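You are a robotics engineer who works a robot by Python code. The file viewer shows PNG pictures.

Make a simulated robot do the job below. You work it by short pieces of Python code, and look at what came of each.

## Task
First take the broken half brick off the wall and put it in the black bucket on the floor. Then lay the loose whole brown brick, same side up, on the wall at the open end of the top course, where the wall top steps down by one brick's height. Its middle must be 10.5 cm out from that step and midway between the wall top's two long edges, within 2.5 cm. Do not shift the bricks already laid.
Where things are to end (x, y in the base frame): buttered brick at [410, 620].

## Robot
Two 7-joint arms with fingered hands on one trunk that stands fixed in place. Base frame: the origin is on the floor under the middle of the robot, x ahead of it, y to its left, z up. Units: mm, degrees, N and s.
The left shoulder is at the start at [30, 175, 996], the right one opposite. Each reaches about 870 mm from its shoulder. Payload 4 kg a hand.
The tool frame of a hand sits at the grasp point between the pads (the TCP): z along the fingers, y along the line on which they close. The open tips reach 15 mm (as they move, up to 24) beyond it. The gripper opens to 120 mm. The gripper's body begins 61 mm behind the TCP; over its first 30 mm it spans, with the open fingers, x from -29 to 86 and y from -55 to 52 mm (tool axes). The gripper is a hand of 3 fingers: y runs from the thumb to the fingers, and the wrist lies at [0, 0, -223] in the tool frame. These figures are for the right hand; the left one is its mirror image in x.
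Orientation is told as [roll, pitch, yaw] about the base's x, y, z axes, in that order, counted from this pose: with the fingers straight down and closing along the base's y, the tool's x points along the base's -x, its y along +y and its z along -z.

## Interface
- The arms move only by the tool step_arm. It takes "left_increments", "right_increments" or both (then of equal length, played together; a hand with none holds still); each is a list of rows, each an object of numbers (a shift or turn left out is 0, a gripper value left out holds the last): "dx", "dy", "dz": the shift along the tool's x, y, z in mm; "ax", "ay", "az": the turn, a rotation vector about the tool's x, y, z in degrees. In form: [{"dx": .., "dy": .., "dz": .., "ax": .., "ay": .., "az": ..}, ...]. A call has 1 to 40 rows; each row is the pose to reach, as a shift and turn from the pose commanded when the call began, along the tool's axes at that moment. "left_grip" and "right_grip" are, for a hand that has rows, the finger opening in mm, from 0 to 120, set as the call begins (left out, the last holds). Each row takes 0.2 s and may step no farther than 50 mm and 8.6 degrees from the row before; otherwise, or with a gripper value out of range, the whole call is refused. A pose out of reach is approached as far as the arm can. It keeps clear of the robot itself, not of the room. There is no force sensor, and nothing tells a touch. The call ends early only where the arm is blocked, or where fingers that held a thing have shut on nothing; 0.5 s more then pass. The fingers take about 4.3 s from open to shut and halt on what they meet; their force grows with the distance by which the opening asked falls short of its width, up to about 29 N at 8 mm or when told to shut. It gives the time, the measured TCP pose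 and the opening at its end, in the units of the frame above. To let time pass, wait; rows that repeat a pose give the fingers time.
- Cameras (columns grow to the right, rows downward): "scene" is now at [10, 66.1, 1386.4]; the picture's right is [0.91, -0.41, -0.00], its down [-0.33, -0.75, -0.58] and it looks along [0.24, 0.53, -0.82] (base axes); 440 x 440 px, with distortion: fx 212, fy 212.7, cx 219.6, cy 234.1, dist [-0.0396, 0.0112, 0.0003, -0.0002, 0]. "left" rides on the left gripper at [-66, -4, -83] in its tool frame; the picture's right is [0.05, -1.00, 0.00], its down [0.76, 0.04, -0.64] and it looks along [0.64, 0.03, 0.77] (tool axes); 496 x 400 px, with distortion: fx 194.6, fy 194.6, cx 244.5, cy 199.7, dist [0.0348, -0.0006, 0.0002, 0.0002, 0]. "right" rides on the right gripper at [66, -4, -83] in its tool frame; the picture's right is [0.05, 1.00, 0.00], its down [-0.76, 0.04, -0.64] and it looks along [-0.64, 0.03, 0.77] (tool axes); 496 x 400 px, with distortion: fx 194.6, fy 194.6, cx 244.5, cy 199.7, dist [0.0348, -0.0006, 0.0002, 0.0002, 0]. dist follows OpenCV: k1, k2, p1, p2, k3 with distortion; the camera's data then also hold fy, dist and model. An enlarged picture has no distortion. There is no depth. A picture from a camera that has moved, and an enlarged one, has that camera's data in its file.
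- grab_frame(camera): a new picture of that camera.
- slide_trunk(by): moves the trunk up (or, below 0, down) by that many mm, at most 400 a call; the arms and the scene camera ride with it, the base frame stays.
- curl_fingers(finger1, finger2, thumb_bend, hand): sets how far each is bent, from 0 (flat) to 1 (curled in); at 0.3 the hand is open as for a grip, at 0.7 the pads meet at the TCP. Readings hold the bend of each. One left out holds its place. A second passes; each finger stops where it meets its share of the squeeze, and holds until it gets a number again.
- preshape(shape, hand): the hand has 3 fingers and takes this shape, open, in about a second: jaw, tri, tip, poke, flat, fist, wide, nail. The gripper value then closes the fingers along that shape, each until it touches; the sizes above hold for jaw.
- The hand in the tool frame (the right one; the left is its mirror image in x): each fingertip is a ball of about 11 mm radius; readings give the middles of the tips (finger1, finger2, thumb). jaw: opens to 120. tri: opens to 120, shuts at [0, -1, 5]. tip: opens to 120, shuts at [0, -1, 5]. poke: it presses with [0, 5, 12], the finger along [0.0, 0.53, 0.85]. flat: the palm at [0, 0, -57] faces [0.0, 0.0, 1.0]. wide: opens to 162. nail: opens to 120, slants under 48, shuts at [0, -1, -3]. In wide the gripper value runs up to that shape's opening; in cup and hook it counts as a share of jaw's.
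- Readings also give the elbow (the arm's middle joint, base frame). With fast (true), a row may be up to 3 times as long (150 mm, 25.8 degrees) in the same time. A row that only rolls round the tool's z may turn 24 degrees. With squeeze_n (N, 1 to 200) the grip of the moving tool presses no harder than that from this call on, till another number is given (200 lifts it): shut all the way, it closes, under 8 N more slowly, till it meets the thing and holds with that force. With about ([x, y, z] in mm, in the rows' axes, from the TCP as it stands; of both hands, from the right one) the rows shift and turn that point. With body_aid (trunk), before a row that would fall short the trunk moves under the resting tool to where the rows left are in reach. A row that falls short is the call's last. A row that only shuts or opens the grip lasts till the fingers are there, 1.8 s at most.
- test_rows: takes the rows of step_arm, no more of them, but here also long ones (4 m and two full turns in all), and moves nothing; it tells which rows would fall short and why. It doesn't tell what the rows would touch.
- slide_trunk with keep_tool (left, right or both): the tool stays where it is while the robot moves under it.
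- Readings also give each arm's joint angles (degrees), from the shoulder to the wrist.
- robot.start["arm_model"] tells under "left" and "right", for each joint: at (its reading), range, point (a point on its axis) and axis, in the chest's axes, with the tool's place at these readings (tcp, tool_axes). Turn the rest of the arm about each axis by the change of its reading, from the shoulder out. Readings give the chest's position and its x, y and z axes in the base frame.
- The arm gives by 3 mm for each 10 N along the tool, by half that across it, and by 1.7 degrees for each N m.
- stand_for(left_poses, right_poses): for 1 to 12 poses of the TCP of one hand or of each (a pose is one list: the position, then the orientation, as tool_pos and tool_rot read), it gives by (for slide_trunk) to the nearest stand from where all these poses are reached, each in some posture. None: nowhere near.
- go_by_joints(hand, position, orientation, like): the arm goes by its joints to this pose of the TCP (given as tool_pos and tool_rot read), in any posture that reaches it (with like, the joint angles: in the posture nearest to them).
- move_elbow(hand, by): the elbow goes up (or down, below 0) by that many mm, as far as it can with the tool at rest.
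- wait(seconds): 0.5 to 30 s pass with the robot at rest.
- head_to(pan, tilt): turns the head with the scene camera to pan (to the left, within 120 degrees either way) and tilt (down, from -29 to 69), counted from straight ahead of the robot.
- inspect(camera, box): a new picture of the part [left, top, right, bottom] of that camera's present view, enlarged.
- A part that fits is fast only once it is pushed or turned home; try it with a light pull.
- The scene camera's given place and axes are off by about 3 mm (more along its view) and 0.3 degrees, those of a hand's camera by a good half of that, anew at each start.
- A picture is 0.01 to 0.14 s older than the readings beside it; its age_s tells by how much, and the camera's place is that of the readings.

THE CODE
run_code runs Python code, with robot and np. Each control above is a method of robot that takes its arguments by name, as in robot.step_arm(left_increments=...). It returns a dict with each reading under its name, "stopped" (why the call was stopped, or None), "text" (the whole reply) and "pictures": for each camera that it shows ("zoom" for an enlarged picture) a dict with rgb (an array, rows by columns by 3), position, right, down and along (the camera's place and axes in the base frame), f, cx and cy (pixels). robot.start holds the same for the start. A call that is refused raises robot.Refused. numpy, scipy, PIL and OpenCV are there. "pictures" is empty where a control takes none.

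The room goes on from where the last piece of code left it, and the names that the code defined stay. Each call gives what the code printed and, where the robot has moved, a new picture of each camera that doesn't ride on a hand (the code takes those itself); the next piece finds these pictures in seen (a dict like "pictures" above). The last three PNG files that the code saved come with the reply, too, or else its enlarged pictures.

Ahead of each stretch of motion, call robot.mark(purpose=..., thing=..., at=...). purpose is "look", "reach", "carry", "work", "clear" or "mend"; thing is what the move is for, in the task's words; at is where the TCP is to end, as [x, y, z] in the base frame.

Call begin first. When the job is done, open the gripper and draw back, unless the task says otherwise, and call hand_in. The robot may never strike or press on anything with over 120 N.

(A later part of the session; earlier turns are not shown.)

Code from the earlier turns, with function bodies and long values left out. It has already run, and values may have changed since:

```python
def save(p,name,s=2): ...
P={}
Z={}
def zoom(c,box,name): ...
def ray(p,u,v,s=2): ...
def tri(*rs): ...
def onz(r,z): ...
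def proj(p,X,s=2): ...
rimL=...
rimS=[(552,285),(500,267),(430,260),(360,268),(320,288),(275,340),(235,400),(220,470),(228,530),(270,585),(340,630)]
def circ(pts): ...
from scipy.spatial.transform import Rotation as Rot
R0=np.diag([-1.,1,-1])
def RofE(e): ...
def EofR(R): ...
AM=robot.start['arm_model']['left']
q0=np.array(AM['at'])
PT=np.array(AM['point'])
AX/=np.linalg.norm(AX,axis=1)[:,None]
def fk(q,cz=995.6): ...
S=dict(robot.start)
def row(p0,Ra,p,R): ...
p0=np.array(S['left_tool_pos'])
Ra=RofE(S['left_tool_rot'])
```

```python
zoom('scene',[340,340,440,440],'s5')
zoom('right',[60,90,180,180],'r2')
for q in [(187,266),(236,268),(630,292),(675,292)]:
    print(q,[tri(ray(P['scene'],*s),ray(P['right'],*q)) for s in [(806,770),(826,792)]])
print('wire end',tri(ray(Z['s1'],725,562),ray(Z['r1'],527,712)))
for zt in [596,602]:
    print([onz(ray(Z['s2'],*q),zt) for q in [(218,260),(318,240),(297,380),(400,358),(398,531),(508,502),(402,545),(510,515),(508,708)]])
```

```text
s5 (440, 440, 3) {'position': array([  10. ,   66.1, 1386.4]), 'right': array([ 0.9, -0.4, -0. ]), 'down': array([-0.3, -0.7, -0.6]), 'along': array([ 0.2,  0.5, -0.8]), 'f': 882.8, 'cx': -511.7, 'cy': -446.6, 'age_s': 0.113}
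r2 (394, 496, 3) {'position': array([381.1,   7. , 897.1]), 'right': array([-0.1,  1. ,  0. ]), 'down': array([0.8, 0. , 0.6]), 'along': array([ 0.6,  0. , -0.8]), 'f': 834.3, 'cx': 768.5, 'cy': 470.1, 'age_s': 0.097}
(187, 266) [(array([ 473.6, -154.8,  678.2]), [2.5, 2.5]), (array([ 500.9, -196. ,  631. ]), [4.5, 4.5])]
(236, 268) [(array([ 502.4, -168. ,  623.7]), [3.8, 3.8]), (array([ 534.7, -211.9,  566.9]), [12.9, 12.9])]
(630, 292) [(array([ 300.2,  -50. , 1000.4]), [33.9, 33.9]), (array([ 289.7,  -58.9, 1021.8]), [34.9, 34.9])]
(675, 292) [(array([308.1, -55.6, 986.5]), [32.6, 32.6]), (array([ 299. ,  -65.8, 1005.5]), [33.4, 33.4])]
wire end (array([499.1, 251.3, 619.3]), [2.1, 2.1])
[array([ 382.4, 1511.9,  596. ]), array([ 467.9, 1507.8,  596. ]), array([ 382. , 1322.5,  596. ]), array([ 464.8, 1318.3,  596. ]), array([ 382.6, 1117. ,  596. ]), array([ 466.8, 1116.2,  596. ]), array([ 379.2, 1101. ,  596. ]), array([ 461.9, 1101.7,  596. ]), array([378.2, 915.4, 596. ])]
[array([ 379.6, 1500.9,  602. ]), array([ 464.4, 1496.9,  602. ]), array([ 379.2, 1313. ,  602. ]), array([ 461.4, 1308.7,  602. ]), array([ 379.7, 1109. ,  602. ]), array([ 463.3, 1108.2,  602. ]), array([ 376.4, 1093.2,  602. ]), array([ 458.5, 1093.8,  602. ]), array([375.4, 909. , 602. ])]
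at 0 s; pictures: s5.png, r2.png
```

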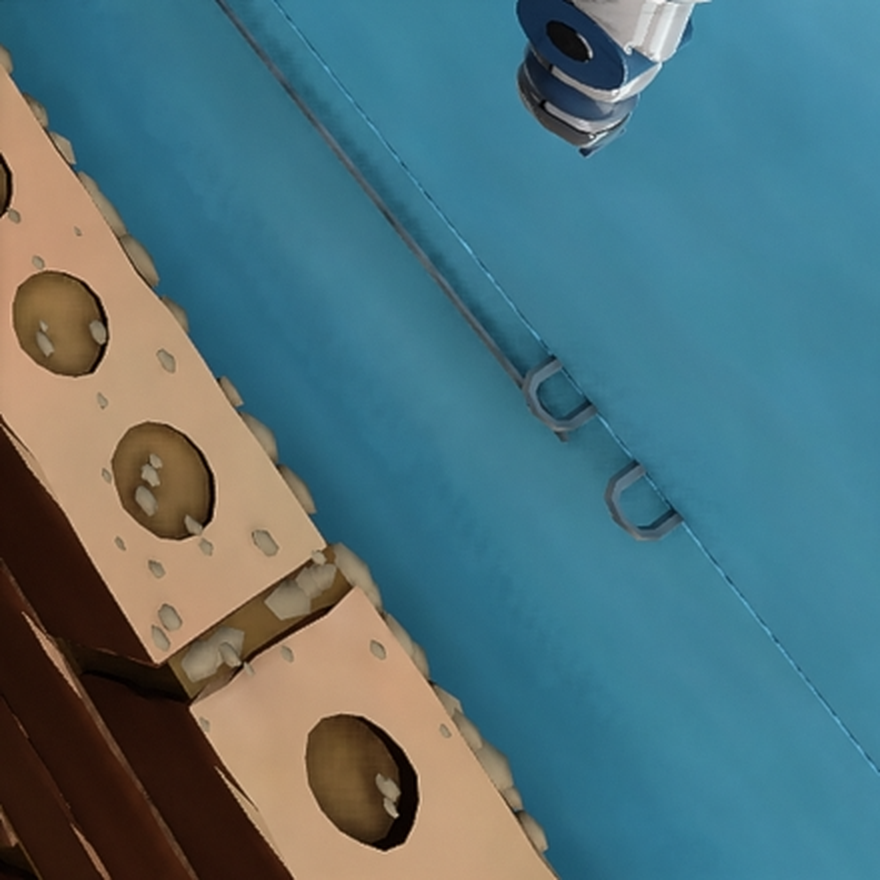

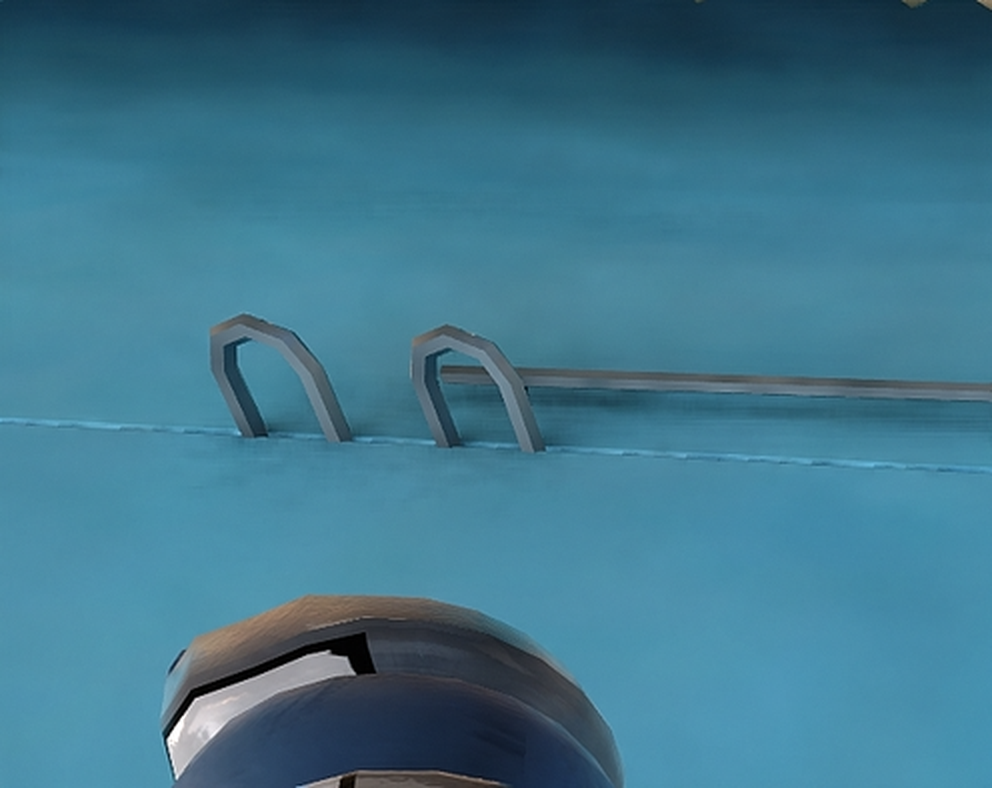

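```python
for s,q in [((682,517),(256,436)),((643,467),(340,441)),((596,409),(448,446)),((558,361),(533,451)),((563,438),(441,374))]:
    print(tri(ray(Z['s5'],*s),ray(Z['r2'],*q)))
# check of the scene camera on wall holes
print('hole',tri(ray(Z['s5'],163,481),ray(P['right'],275,95)),onz(ray(Z['s5'],163,481),512),onz(ray(P['right'],275,95),512))
print('hole',tri(ray(Z['s5'],361,782),ray(P['right'],144,83)),onz(ray(Z['s5'],361,782),512),onz(ray(P['right'],144,83),512))
def onx(r,x):
    o,d=r; return o+d*(x-o[0])/d[0]
for x in [500,510,520]:
    print(x,'ties s2',[onx(ray(Z['s2'],*q),x) for q in [(392,210),(412,238),(605,482)]],'line s1',onx(ray(Z['s1'],515,235),x))
    print(' ties r1',[onx(ray(Z['r1'],*q),x) for q in [(63,741),(110,742),(169,745),(217,747)]])
    print(' top of blue',[onx(ray(P['scene'],*q),x) for q in [(766,390),(420,114)]])
zoom('scene',[255,40,335,120],'s6')
zoom('scene',[290,250,360,320],'s7')
```

```text
(array([ 515. , -209.3,  621.1]), [3.8, 3.8])
(array([ 514.3, -194.2,  622.4]), [3.7, 3.7])
(array([ 514.7, -176.7,  621.3]), [3.7, 3.7])
(array([ 513.9, -161.3,  622.9]), [3.5, 3.5])
(array([ 507.6, -182.8,  606.1]), [3.1, 3.1])
hole (array([ 409.1, -154. ,  524. ]), [3.6, 3.6]) [ 416.6 -160.5  512. ] [ 408.6 -155.3  512. ]
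hole (array([ 411. , -249.7,  517.3]), [3.9, 3.9]) [ 416.4 -255.   512. ] [ 409.2 -249.3  512. ]
500 ties s2 [array([ 500. , 1413.3,  657.9]), array([ 500. , 1372.3,  655.7]), array([ 500. , 1030.2,  656. ])] line s1 [500.  429.9 651.3]
 ties r1 [array([500. , 103.2, 647.9]), array([500. , 116.5, 647.1]), array([500. , 132.9, 647.1]), array([500. , 146.3, 646.8])]
 top of blue [array([ 500. ,  233. , 1045.1]), array([ 500. , 1280.5, 1053.2])]
510 ties s2 [array([ 510. , 1440.8,  643. ]), array([ 510. , 1399. ,  640.8]), array([ 510. , 1049.9,  641.1])] line s1 [510.  437.4 636.3]
 ties r1 [array([510. , 111.3, 626.9]), array([510. , 125.7, 626. ]), array([510. , 143.4, 626.1]), array([510. , 158.1, 625.8])]
 top of blue [array([ 510. ,  236.4, 1038.1]), array([ 510. , 1305.3, 1046.4])]
520 ties s2 [array([ 520. , 1468.3,  628.2]), array([ 520. , 1425.6,  625.8]), array([ 520. , 1069.6,  626.2])] line s1 [520.  444.8 621.3]
 ties r1 [array([520. , 119.4, 606. ]), array([520. , 134.9, 605. ]), array([520., 154., 605.]), array([520. , 169.8, 604.7])]
 top of blue [array([ 520. ,  239.8, 1031.2]), array([ 520. , 1330.1, 1039.6])]
s6 (440, 440, 3) {'position': array([  10. ,   66.1, 1386.4]), 'right': array([ 0.9, -0.4, -0. ]), 'down': array([-0.3, -0.7, -0.6]), 'along': array([ 0.2,  0.5, -0.8]), 'f': 1099.4, 'cx': -182.4, 'cy': 1037.2, 'age_s': 0.113}
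s7 (440, 440, 3) {'position': array([  10. ,   66.1, 1386.4]), 'right': array([ 0.9, -0.4, -0. ]), 'down': array([-0.3, -0.7, -0.6]), 'along': array([ 0.2,  0.5, -0.8]), 'f': 1283.5, 'cx': -428.4, 'cy': -92.7, 'age_s': 0.113}
at 0 s; pictures: s6.png, s7.png
```

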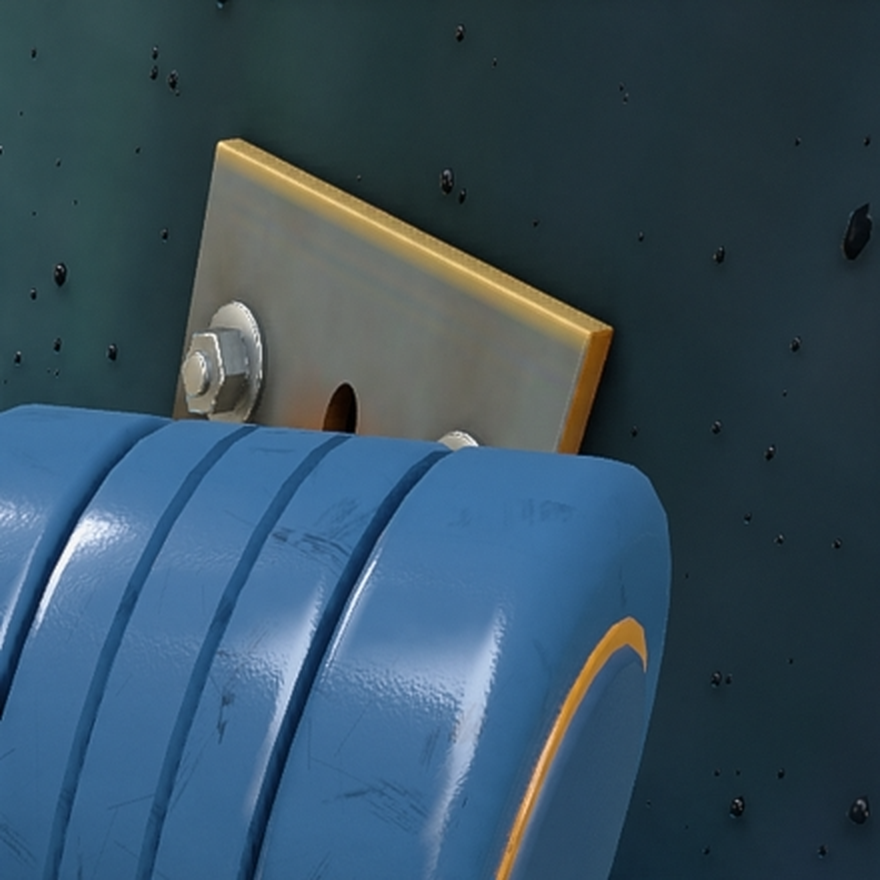

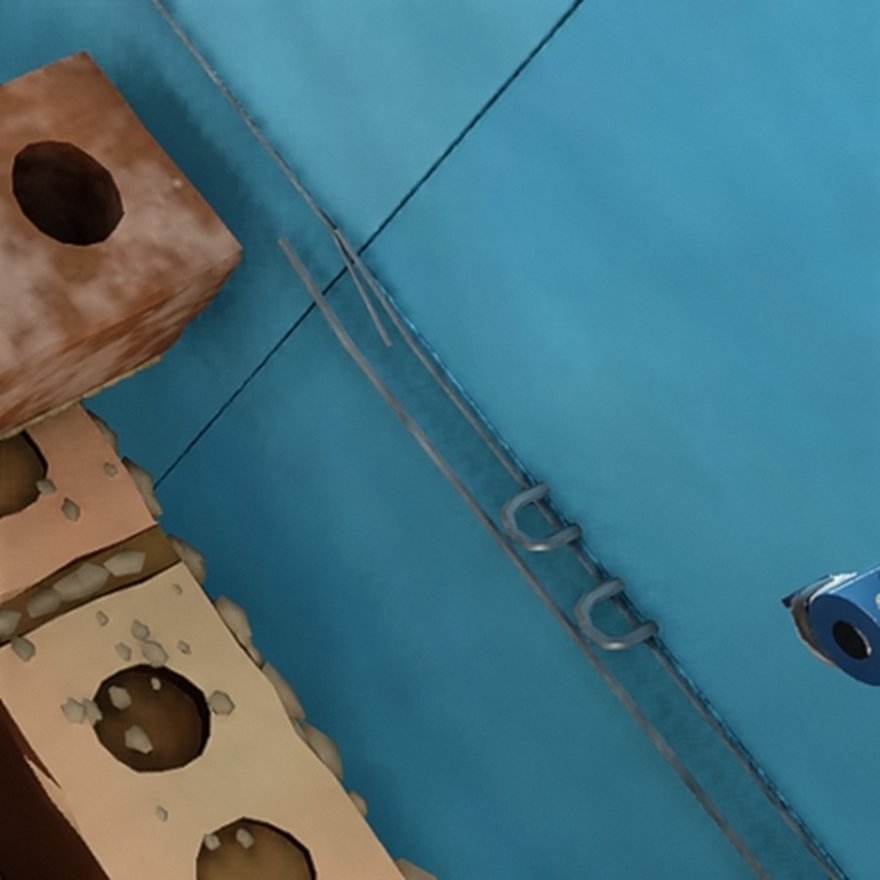

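```python
from scipy.interpolate import BSpline
CMD=np.array([368.2,403.4,751.3,0,0.])   # x,y,z, lean (fingers outward), yaw
def RofC(c): return Rot.from_euler('z',c[4],degrees=True).as_matrix()@Rot.from_euler('y',-c[3],degrees=True).as_matrix()@R0
def plan(ctrl,v=35.,w=6.,nmin=4,start=None):
    C=np.array([CMD if start is None else start]+[list(c) for c in ctrl],float);k=min(3,len(C)-1)
    kn=np.r_[np.zeros(k),np.linspace(0,1,len(C)-k+1),np.ones(k)]
    D=BSpline(kn,C,k)(np.linspace(0,1,800));d=np.diff(D,axis=0)
    s=np.r_[0,np.cumsum(np.hypot(np.linalg.norm(d[:,:3],axis=1)/v,np.linalg.norm(d[:,3:],axis=1)/w))]
    n=int(max(nmin,np.ceil(s[-1]+min(3,s[-1]))));ra=min(.5,3/n)
    t=np.linspace(0,1,2001);vel=np.sin(np.clip(np.minimum(t,1-t)/ra,0,1)*np.pi/2)**1.5;u=np.cumsum(vel);u/=u[-1]
    ss=np.interp(np.arange(1,n+1)/n,t,u)*s[-1]
    return np.array([np.interp(ss,s,D[:,j]) for j in range(5)]).T
def rows_of(W): return [row(CMD[:3],RofC(CMD),c[:3],RofC(c)) for c in W]
def show(r):
    print('stopped',r['stopped'],{k:r[k] for k in r if k.startswith('left') or k in('time','chest position','trunk travel left (down, up)')})
def go(W,**kw):
    global CMD,S
    r=robot.step_arm(left_increments=rows_of(W),**kw);S=r;show(r)
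    if r['stopped'] is None: CMD=np.array(W[-1],float)
    else: print(r['text'])
    return r
def grab(c,name):
    p=robot.grab_frame(camera=c)['pictures'][c];P[name]=p;save(p,name+'.png');return p
W=plan([[385,477,725,16,0],[398,477,650,20,0]])
print(W)
t=robot.test_rows(left_increments=rows_of(W));print(t['text'])
if 'every row' in t['text']:
    robot.mark(purpose='reach',thing='broken half brick',at=[406,477,574])
    go(W); grab('left','la')
```

```text
[[368.8 405.9 750.4   0.6   0. ]
 [371.2 416.  746.2   2.8   0. ]
 [375.2 431.3 737.9   6.2   0. ]
 [379.7 446.5 726.4   9.9   0. ]
 [384.5 459.8 711.1  13.3   0. ]
 [389.6 470.  691.6  16.4   0. ]
 [394.4 475.7 669.4  18.7   0. ]
 [397.3 476.9 653.9  19.8   0. ]
 [398.  477.  650.   20.    0. ]]
every row is in reach
left fingertips at the last pose, as now bent (base frame): [[414.0, 548.0, 650.0], [386.0, 548.0, 640.0], [400.0, 405.0, 647.0]]
stopped None {'time': 2.2, 'left_tool_pos': [398.9, 478.1, 649.3], 'left_tool_rot': [0.1, -19.9, -0.1], 'left_grip_width': 120.0, 'left_shape': 'jaw', 'left_bend': [0.3, 0.3, 0.3], 'left_fingertips': [[-14.8, 70.9, 4.8], [15.0, 71.0, 5.0], [0.2, -71.8, 2.5]], 'left_joint angles': [52.1, 42.8, 4.5, 106.3, -3.2, 3.0, 40.0], 'left_elbow': [187.8, 434.3, 1134.1], "left joints allow a turn about the tool's z of": [280.0, -210.0], 'trunk travel left (down, up)': [-57.0, 483.0], 'chest position': [-0.3, -0.4, 995.6]}
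at 2 s; pictures: scene, la.png
```

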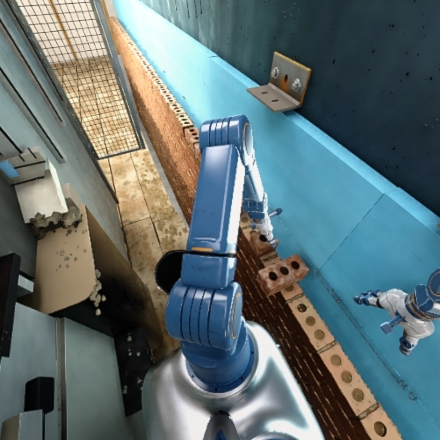

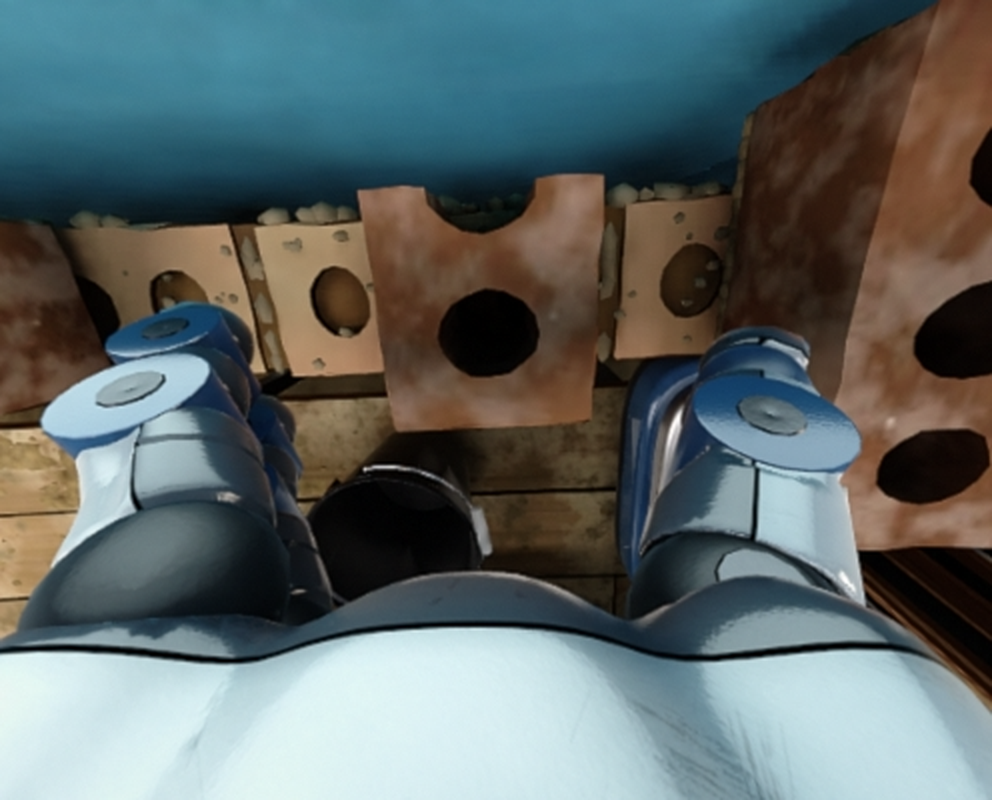

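```python
for a,b in [((120,57),(358,190)),((724,12),(603,174)),((812,700),(591,421)),((372,730),(395,432)),((530,464),(488,332))]:
    print('half',tri(ray(Z['l1'],*a),ray(P['la'],*b)),onz(ray(P['la'],*b),597))
print('whole',tri(ray(Z['l2'],397,568),ray(P['la'],934,466)))
for a,b in [((610,192),(292,244)),((768,567),(319,363)),((413,125),(229,224)),((182,292),(125,273))]:
    print('wall',tri(ray(Z['l4'],*a),ray(P['la'],*b)))
sc=seen['scene']
for x in [540,560,580]:
    a=onx(ray(sc,301,106,1),x);print('bracket',a,[onz(ray(sc,*q,1),a[2]) for q in [(247,89),(275,111)]])
zoom('scene',[235,40,325,130],'s8')
zoom('left',[0,80,140,220],'l5')
```

```text
half (array([456.4, 520.5, 597.6]), [0.7, 0.7]) [457.2 521.  597. ]
half (array([457.1, 436. , 591.8]), [1.0, 1.0]) [457.3 437.4 597. ]
half (array([363.5, 436.7, 591.5]), [1.0, 1.0]) [367.  437.7 597. ]
half (array([360.9, 524.1, 587.9]), [0.6, 0.6]) [365.5 520.9 597. ]
half (array([404.4, 479.2, 591.1]), [1.0, 1.0]) [406.4 478.8 597. ]
whole (array([342.2, 302.2, 600.5]), [0.9, 0.9])
wall (array([443.8, 581.7, 526.7]), [1.2, 1.2])
wall (array([375.2, 590.1, 510.5]), [1.4, 1.4])
wall (array([453.3, 600. , 545.6]), [0.5, 0.5])
wall (array([433.5, 576.4, 635.9]), [0.7, 0.7])
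bracket [ 540.   614.  1078.5] [array([ 444.1,  798.2, 1078.5]), array([ 443.9,  617.4, 1078.5])]
bracket [ 560.   634.6 1066.8] [array([ 460.5,  825.8, 1066.8]), array([ 460.2,  638.3, 1066.8])]
bracket [ 580.   655.3 1055.2] [array([ 476.9,  853.5, 1055.2]), array([ 476.6,  659.1, 1055.2])]
s8 (440, 440, 3) {'position': array([  10. ,   66.1, 1386.4]), 'right': array([ 0.9, -0.4, -0. ]), 'down': array([-0.3, -0.7, -0.6]), 'along': array([ 0.2,  0.5, -0.8]), 'f': 981.1, 'cx': -68.1, 'cy': 924.8, 'age_s': 0.111}
l5 (394, 496, 3) {'position': array([433.3, 473.8, 748.4]), 'right': array([-0.1, -1. , -0. ]), 'down': array([-0.9,  0. ,  0.3]), 'along': array([-0.3,  0. , -0.9]), 'f': 558.9, 'cx': 706.1, 'cy': 336.4, 'age_s': 0.095}
at 2 s; pictures: s8.png, l5.png
```

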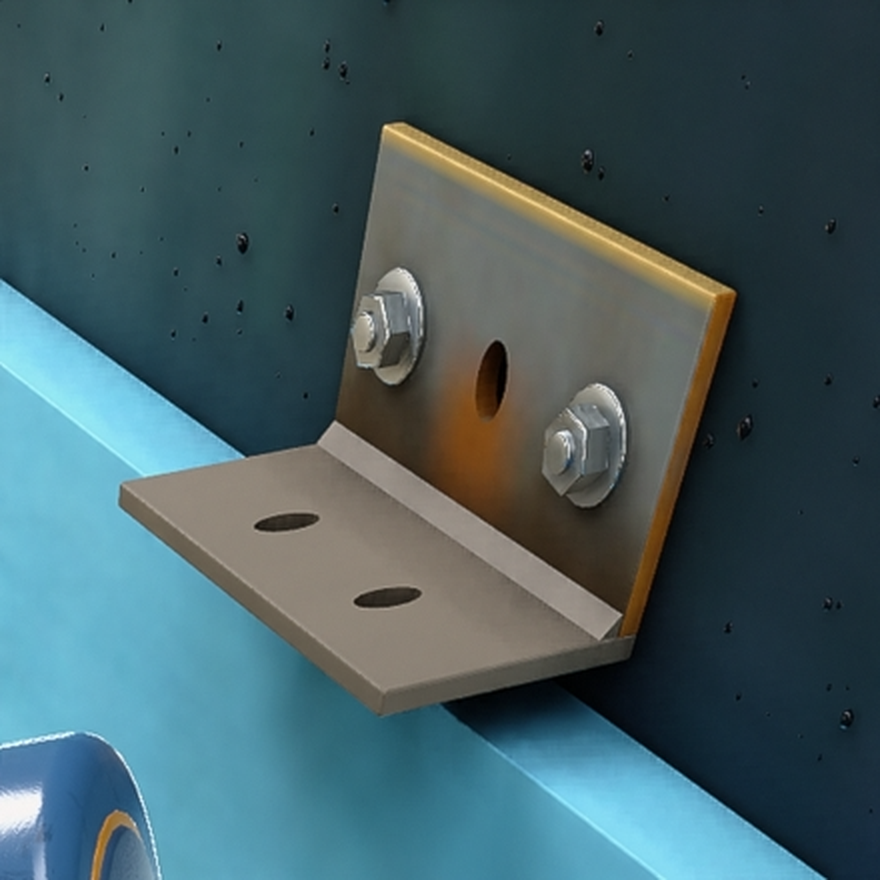

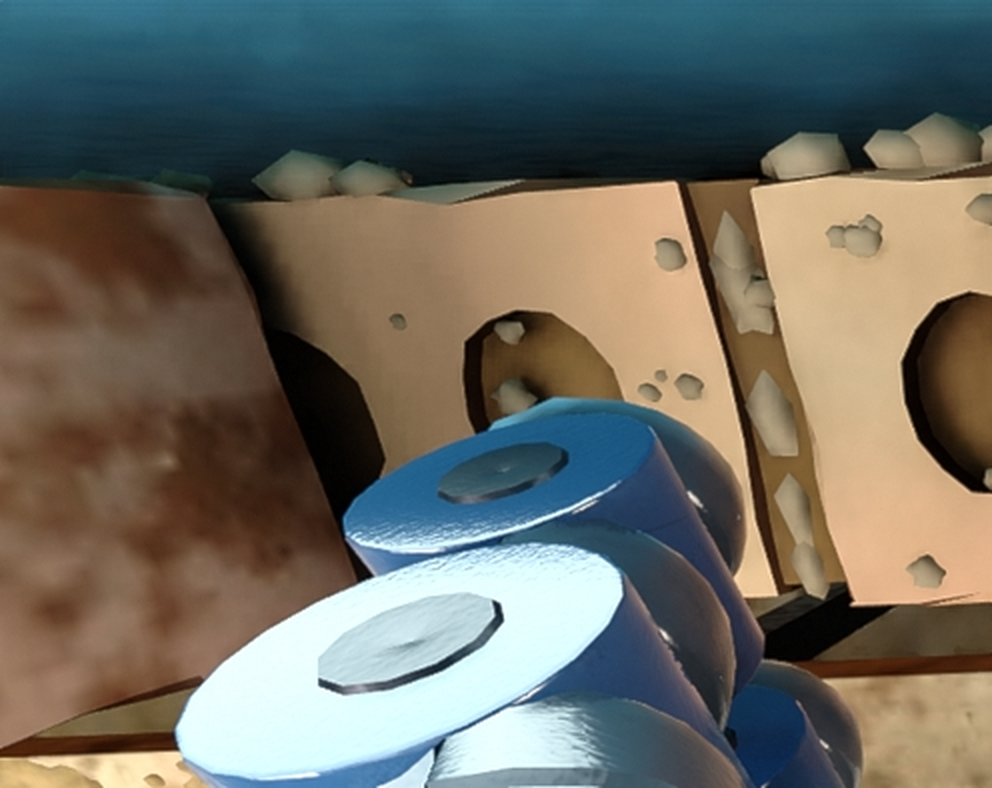

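```python
W=plan([[405,478,568,20,0]],v=25)
robot.mark(purpose='reach',thing='broken half brick',at=[405,478,568])
r=go(W)
if r['stopped'] is None:
    r=go([CMD],left_grip=0)
grab('left','lb')
zoom('scene',[230,205,330,305],'s9')
```

```text
stopped None {'time': 3.9, 'left_tool_pos': [405.3, 477.5, 569.1], 'left_tool_rot': [-0.2, -20.0, -0.1], 'left_grip_width': 120.0, 'left_shape': 'jaw', 'left_bend': [0.3, 0.3, 0.3], 'left_fingertips': [[-14.8, 70.9, 4.8], [15.0, 71.0, 5.0], [0.2, -73.2, 2.0]], 'left_joint angles': [54.0, 56.0, 5.1, 96.9, -3.9, -0.4, 38.1], 'left_elbow': [205.4, 450.2, 1060.8], "left joints allow a turn about the tool's z of": [340.0, -230.0], 'trunk travel left (down, up)': [-57.0, 483.0], 'chest position': [-0.8, -0.8, 995.7]}
stopped None {'time': 5.7, 'left_tool_pos': [405.3, 477.6, 568.9], 'left_tool_rot': [-0.2, -20.0, 0.0], 'left_grip_width': 111.6, 'left_shape': 'jaw', 'left_bend': [0.41, 0.3, 0.3], 'left_fingertips': [[-15.5, 52.8, 4.8], [14.4, 70.2, 5.2], [0.3, -72.5, 3.2]], 'left_joint angles': [53.9, 56.0, 5.1, 96.9, -3.9, -0.4, 38.2], 'left_elbow': [205.4, 450.2, 1060.8], "left joints allow a turn about the tool's z of": [340.0, -230.0], 'trunk travel left (down, up)': [-57.0, 483.0], 'chest position': [0.8, -0.5, 996.0]}
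s9 (440, 440, 3) {'position': array([   9.5,   65.3, 1386.4]), 'right': array([ 0.9, -0.4, -0. ]), 'down': array([-0.3, -0.7, -0.6]), 'along': array([ 0.2,  0.5, -0.8]), 'f': 918.0, 'cx': -45.1, 'cy': 128.4, 'age_s': 0.118}
at 6 s; pictures: scene, lb.png, s9.png
```

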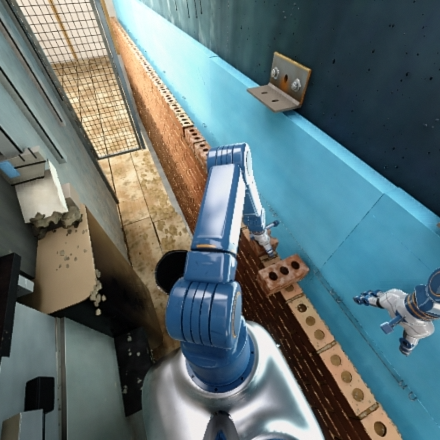

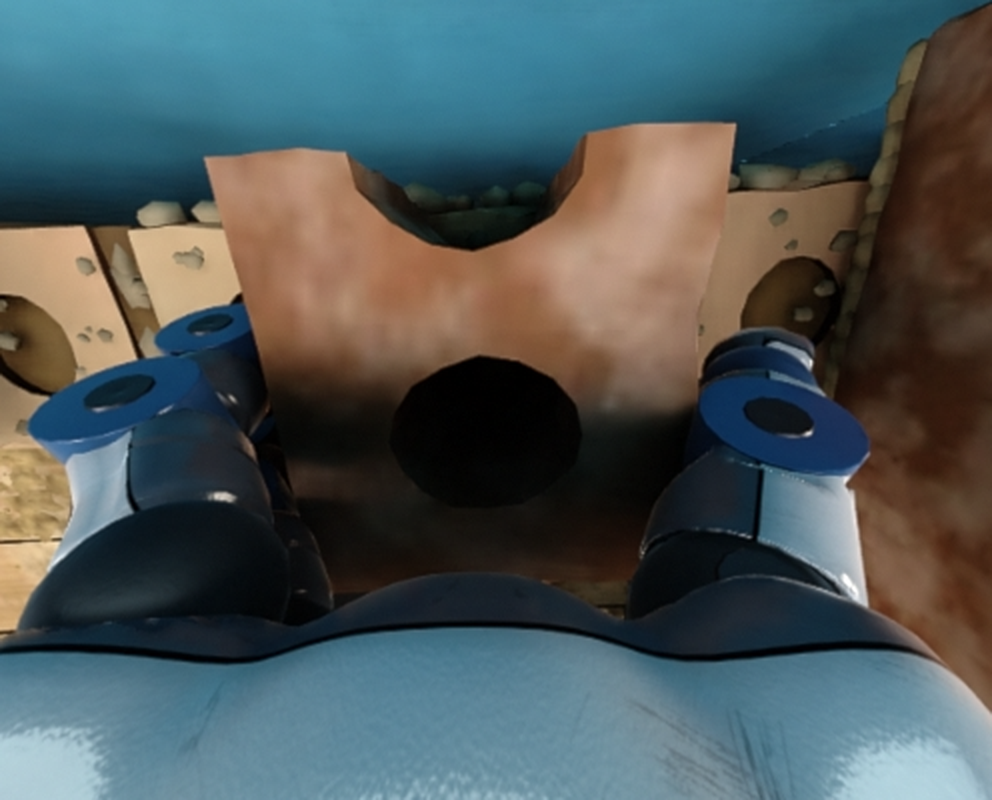

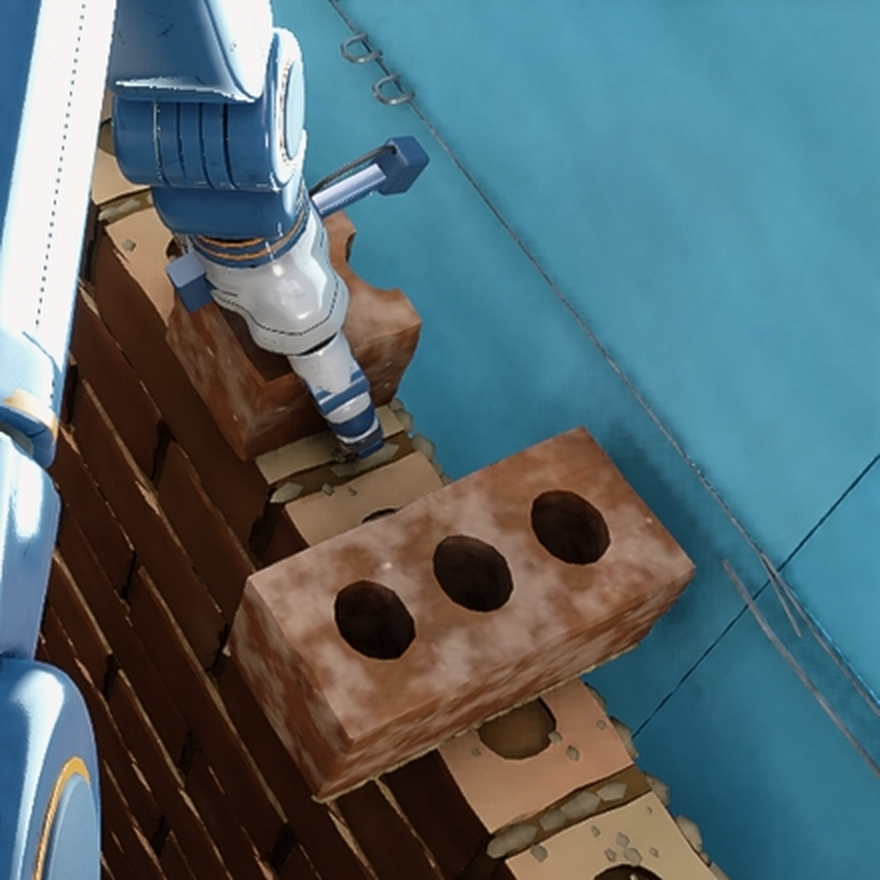

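```python
for a,b,c in [((120,57),(358,190),(204,157)),((724,12),(603,174),(736,123)),((530,464),(488,332),(486,434))]:
    print('half',tri(ray(Z['l1'],*a),ray(P['la'],*b),ray(P['lb'],*c)))
r=robot.grab_frame(camera='left');print(r['text'])
print('ties',[onx(ray(Z['s9'],*q),519) for q in [(366,36),(380,53),(398,76),(412,95)]])
zoom('left',[290,140,450,320],'l6')
zoom('left',[10,130,190,320],'l7')
```

```text
half (array([457.2, 522.1, 592.5]), [1.2, 0.6, 0.9])
half (array([456.8, 435.9, 595.4]), [1.1, 1.4, 0.6])
half (array([404.9, 478. , 594.1]), [1.1, 1.3, 1.3])
taken
ties [array([519. , 588. , 628.7]), array([519. , 573.9, 629.1]), array([519. , 555.8, 629. ]), array([519. , 541.8, 628.2])]
l6 (394, 496, 3) {'position': array([440. , 473.1, 668.9]), 'right': array([-0.1, -1. , -0. ]), 'down': array([-0.9,  0. ,  0.3]), 'along': array([-0.3,  0. , -0.9]), 'f': 431.1, 'cx': -21.3, 'cy': 131.5, 'age_s': 0.102}
l7 (394, 496, 3) {'position': array([440. , 473.1, 668.9]), 'right': array([-0.1, -1. , -0. ]), 'down': array([-0.9,  0. ,  0.3]), 'along': array([-0.3,  0. , -0.9]), 'f': 408.9, 'cx': 516.5, 'cy': 145.3, 'age_s': 0.102}
at 6 s; pictures: l6.png, l7.png
```

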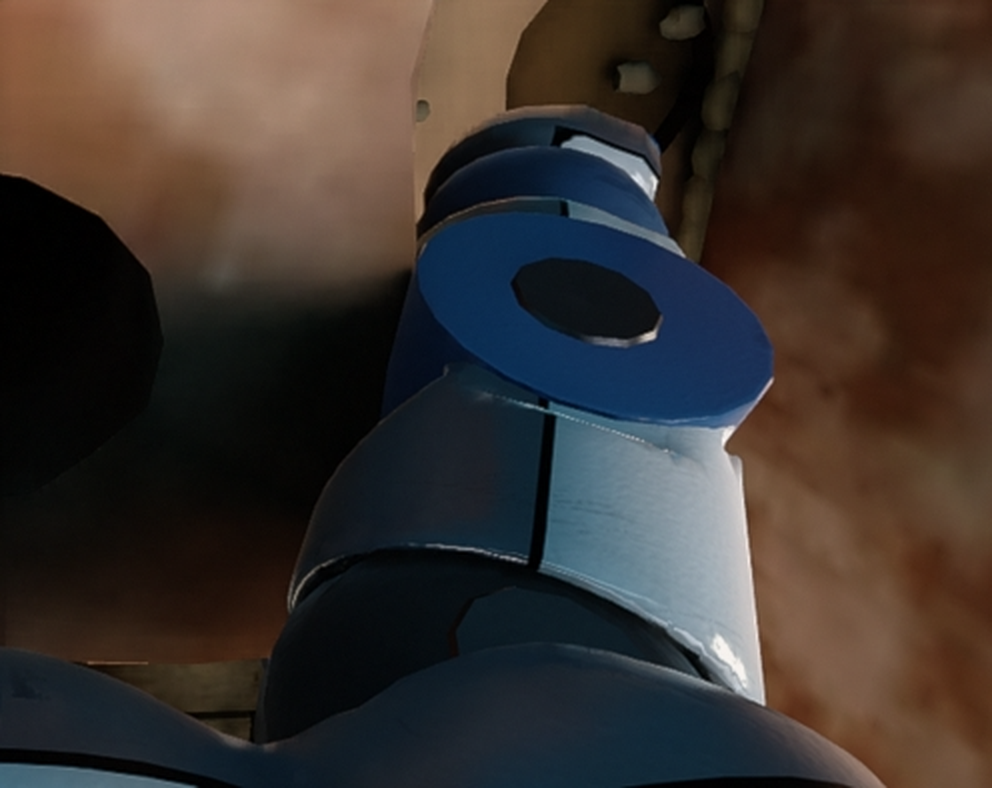

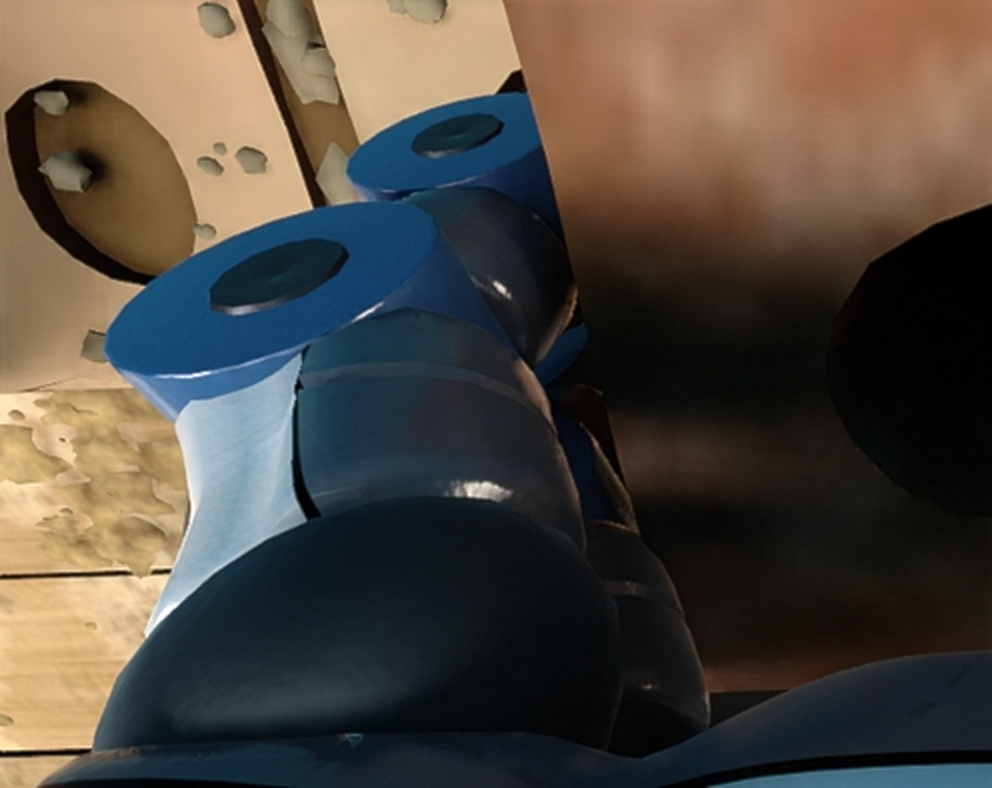

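```python
robot.mark(purpose='mend',thing='broken half brick',at=[405,478.5,579.5])
r=go(plan([[405,478.5,579.5,20,0]],nmin=3),left_grip=118)
r=go([CMD],left_grip=0)
grab('left','lc')
zoom('scene',[230,205,330,305],'s10')
```

```text
stopped None {'time': 6.8, 'left_tool_pos': [406.0, 478.9, 579.4], 'left_tool_rot': [0.1, -20.0, -0.1], 'left_grip_width': 117.1, 'left_shape': 'jaw', 'left_bend': [0.33, 0.3, 0.31], 'left_fingertips': [[-14.7, 66.7, 5.3], [14.4, 70.2, 5.2], [0.3, -72.5, 3.2]], 'left_joint angles': [53.6, 54.4, 4.9, 98.1, -3.7, -0.3, 38.2], 'left_elbow': [204.7, 449.2, 1065.9], "left joints allow a turn about the tool's z of": [300.0, -300.0], 'trunk travel left (down, up)': [-57.0, 483.0], 'chest position': [1.1, 0.0, 996.0]}
stopped None {'time': 8.9, 'left_tool_pos': [405.4, 478.1, 577.8], 'left_tool_rot': [0.2, -20.0, -0.1], 'left_grip_width': 83.3, 'left_shape': 'jaw', 'left_bend': [0.43, 0.43, 0.41], 'left_fingertips': [[-14.5, 50.3, 4.4], [15.4, 51.8, 4.7], [-0.3, -55.5, 2.8]], 'left_joint angles': [53.5, 54.5, 4.7, 98.2, -3.6, -0.5, 38.3], 'left_elbow': [205.4, 450.9, 1069.1], "left joints allow a turn about the tool's z of": [300.0, -300.0], 'trunk travel left (down, up)': [-57.0, 483.0], 'chest position': [1.0, -0.4, 995.1]}
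s10 (440, 440, 3) {'position': array([  10.2,   66.1, 1386.3]), 'right': array([ 0.9, -0.4, -0. ]), 'down': array([-0.3, -0.7, -0.6]), 'along': array([ 0.2,  0.5, -0.8]), 'f': 918.0, 'cx': -45.1, 'cy': 128.4, 'age_s': 0.115}
at 9 s; pictures: scene, lc.png, s10.png
```

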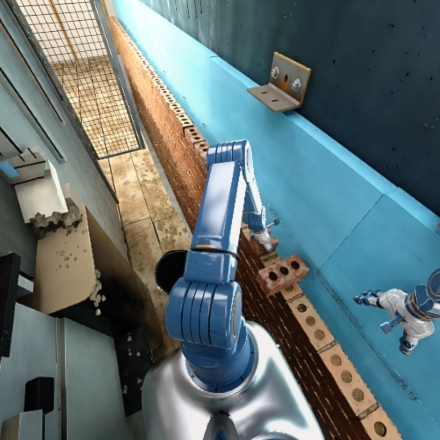

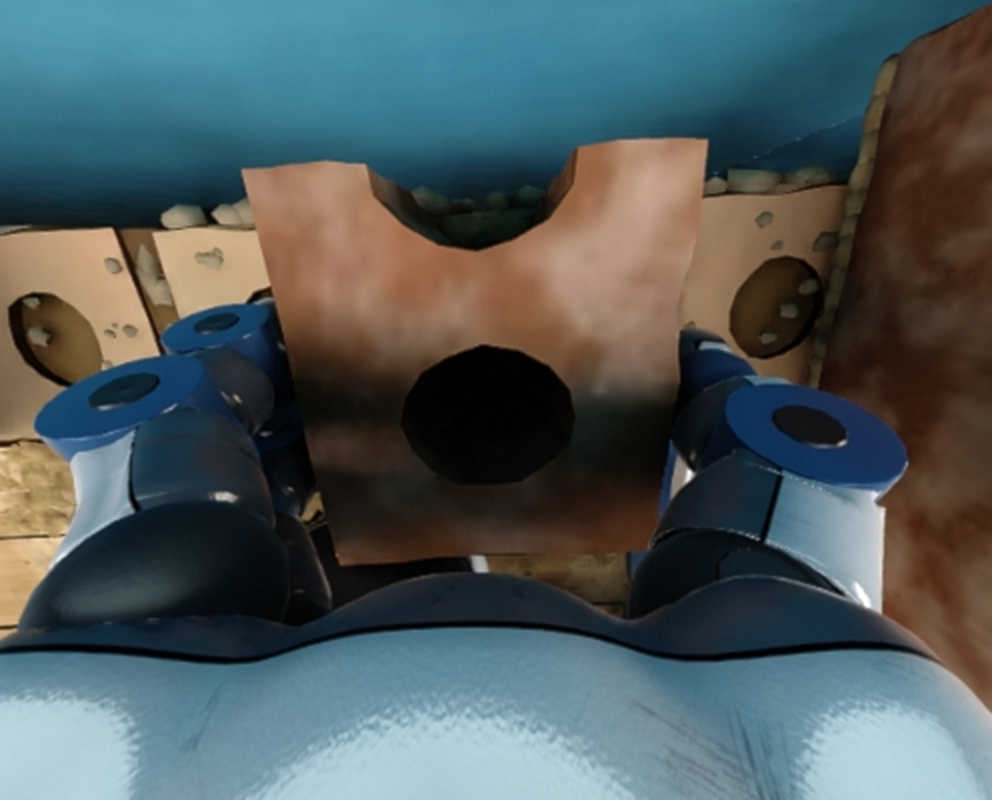

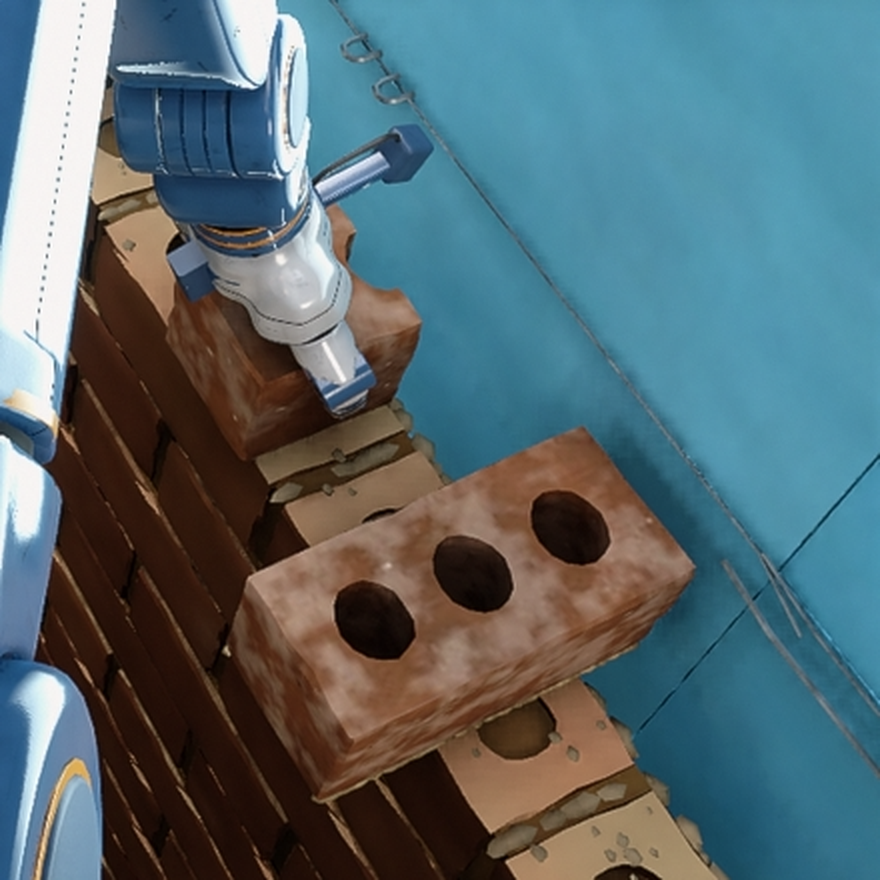

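```python
robot.mark(purpose='carry',thing='broken half brick',at=[10,638,215])
r=go(plan([[405,478.5,600,20,0],[400,479,618,20,0]],v=18))
grab('left','ld')
W=plan([[340,490,635,20,5],[220,560,620,20,35],[60,640,560,20,80],[10,645,470,20,90],[10,645,420,20,90]],v=38,w=7)
print(W)
t=robot.test_rows(left_increments=rows_of(W));print(t['text'])
```

```text
stopped None {'time': 10.2, 'left_tool_pos': [400.1, 482.8, 617.3], 'left_tool_rot': [0.2, -19.9, 0.0], 'left_grip_width': 83.3, 'left_shape': 'jaw', 'left_bend': [0.43, 0.43, 0.41], 'left_fingertips': [[-14.5, 50.3, 4.4], [15.7, 51.3, 5.0], [-0.3, -55.5, 2.8]], 'left_joint angles': [53.1, 47.8, 4.7, 102.9, -2.9, 1.5, 38.5], 'left_elbow': [195.7, 445.1, 1106.8], "left joints allow a turn about the tool's z of": [280.0, -210.0], 'trunk travel left (down, up)': [-57.0, 483.0], 'chest position': [0.9, 1.1, 995.4]}
[[395.4 479.9 619.3  20.    0.4]
 [377.7 484.1 623.2  20.    2.3]
 [352.1 492.4 626.7  20.    5.9]
 [327.2 502.3 627.8  20.   10.4]
 [304.3 512.9 627.   20.   15.1]
 [282.7 523.7 625.   20.   20. ]
 [262.1 534.7 621.9  20.   25. ]
 [242.2 545.5 618.   20.   30.1]
 [222.6 556.2 613.6  20.   35.2]
 [203.3 566.6 608.6  20.   40.3]
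 [184.  576.8 602.9  20.   45.5]
 [164.9 586.6 596.5  20.   50.7]
 [145.9 596.1 589.2  20.   55.9]
 [127.  605.3 580.8  20.   61. ]
 [108.1 613.9 570.8  20.   66.1]
 [ 89.3 622.  559.   20.   71.1]
 [ 70.6 629.2 544.5  20.   75.9]
 [ 52.4 635.3 526.5  20.   80.4]
 [ 35.4 640.  504.2  20.   84.4]
 [ 21.1 643.2 476.5  20.   87.7]
 [ 12.3 644.7 446.   20.   89.5]
 [ 10.1 645.  425.2  20.   90. ]
 [ 10.  645.  420.   20.   90. ]]
every row is in reach
left fingertips at the last pose, as now bent (base frame): [[-40.0, 661.0, 420.0], [-40.0, 632.0, 410.0], [66.0, 646.0, 417.0]]
at 10 s; pictures: scene, ld.png
```

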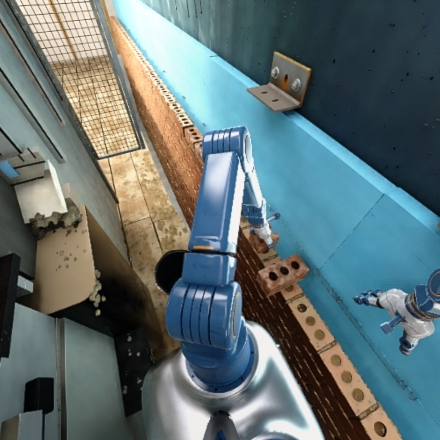

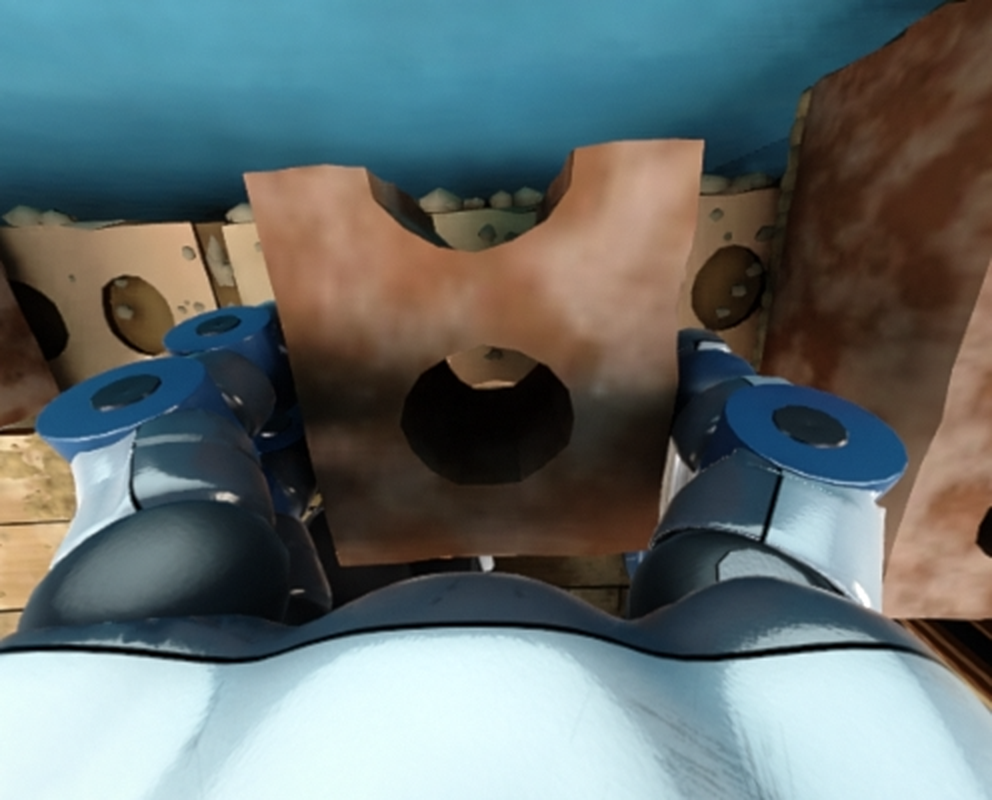

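```python
robot.mark(purpose='carry',thing='broken half brick',at=[10,638,215])
r=go(W)
grab('left','le')
zoom('scene',[130,200,230,300],'s11')
```

```text
stopped None {'time': 15.8, 'left_tool_pos': [9.8, 645.6, 420.4], 'left_tool_rot': [-0.1, -20.1, 89.8], 'left_grip_width': 83.3, 'left_shape': 'jaw', 'left_bend': [0.43, 0.43, 0.41], 'left_fingertips': [[-14.5, 50.3, 4.4], [15.4, 51.3, 5.2], [-0.3, -55.5, 2.8]], 'left_joint angles': [99.6, 75.6, 10.7, 79.6, 12.8, -15.2, 65.6], 'left_elbow': [-16.8, 500.3, 928.4], "left joints allow a turn about the tool's z of": [360.0, -190.0], 'trunk travel left (down, up)': [-57.0, 483.0], 'chest position': [0.9, 2.4, 996.5]}
s11 (440, 440, 3) {'position': array([   9.9,   67.3, 1386.9]), 'right': array([ 0.9, -0.4,  0. ]), 'down': array([-0.3, -0.7, -0.6]), 'along': array([ 0.2,  0.5, -0.8]), 'f': 924.5, 'cx': 394.5, 'cy': 150.1, 'age_s': 0.109}
at 16 s; pictures: scene, le.png, s11.png
```

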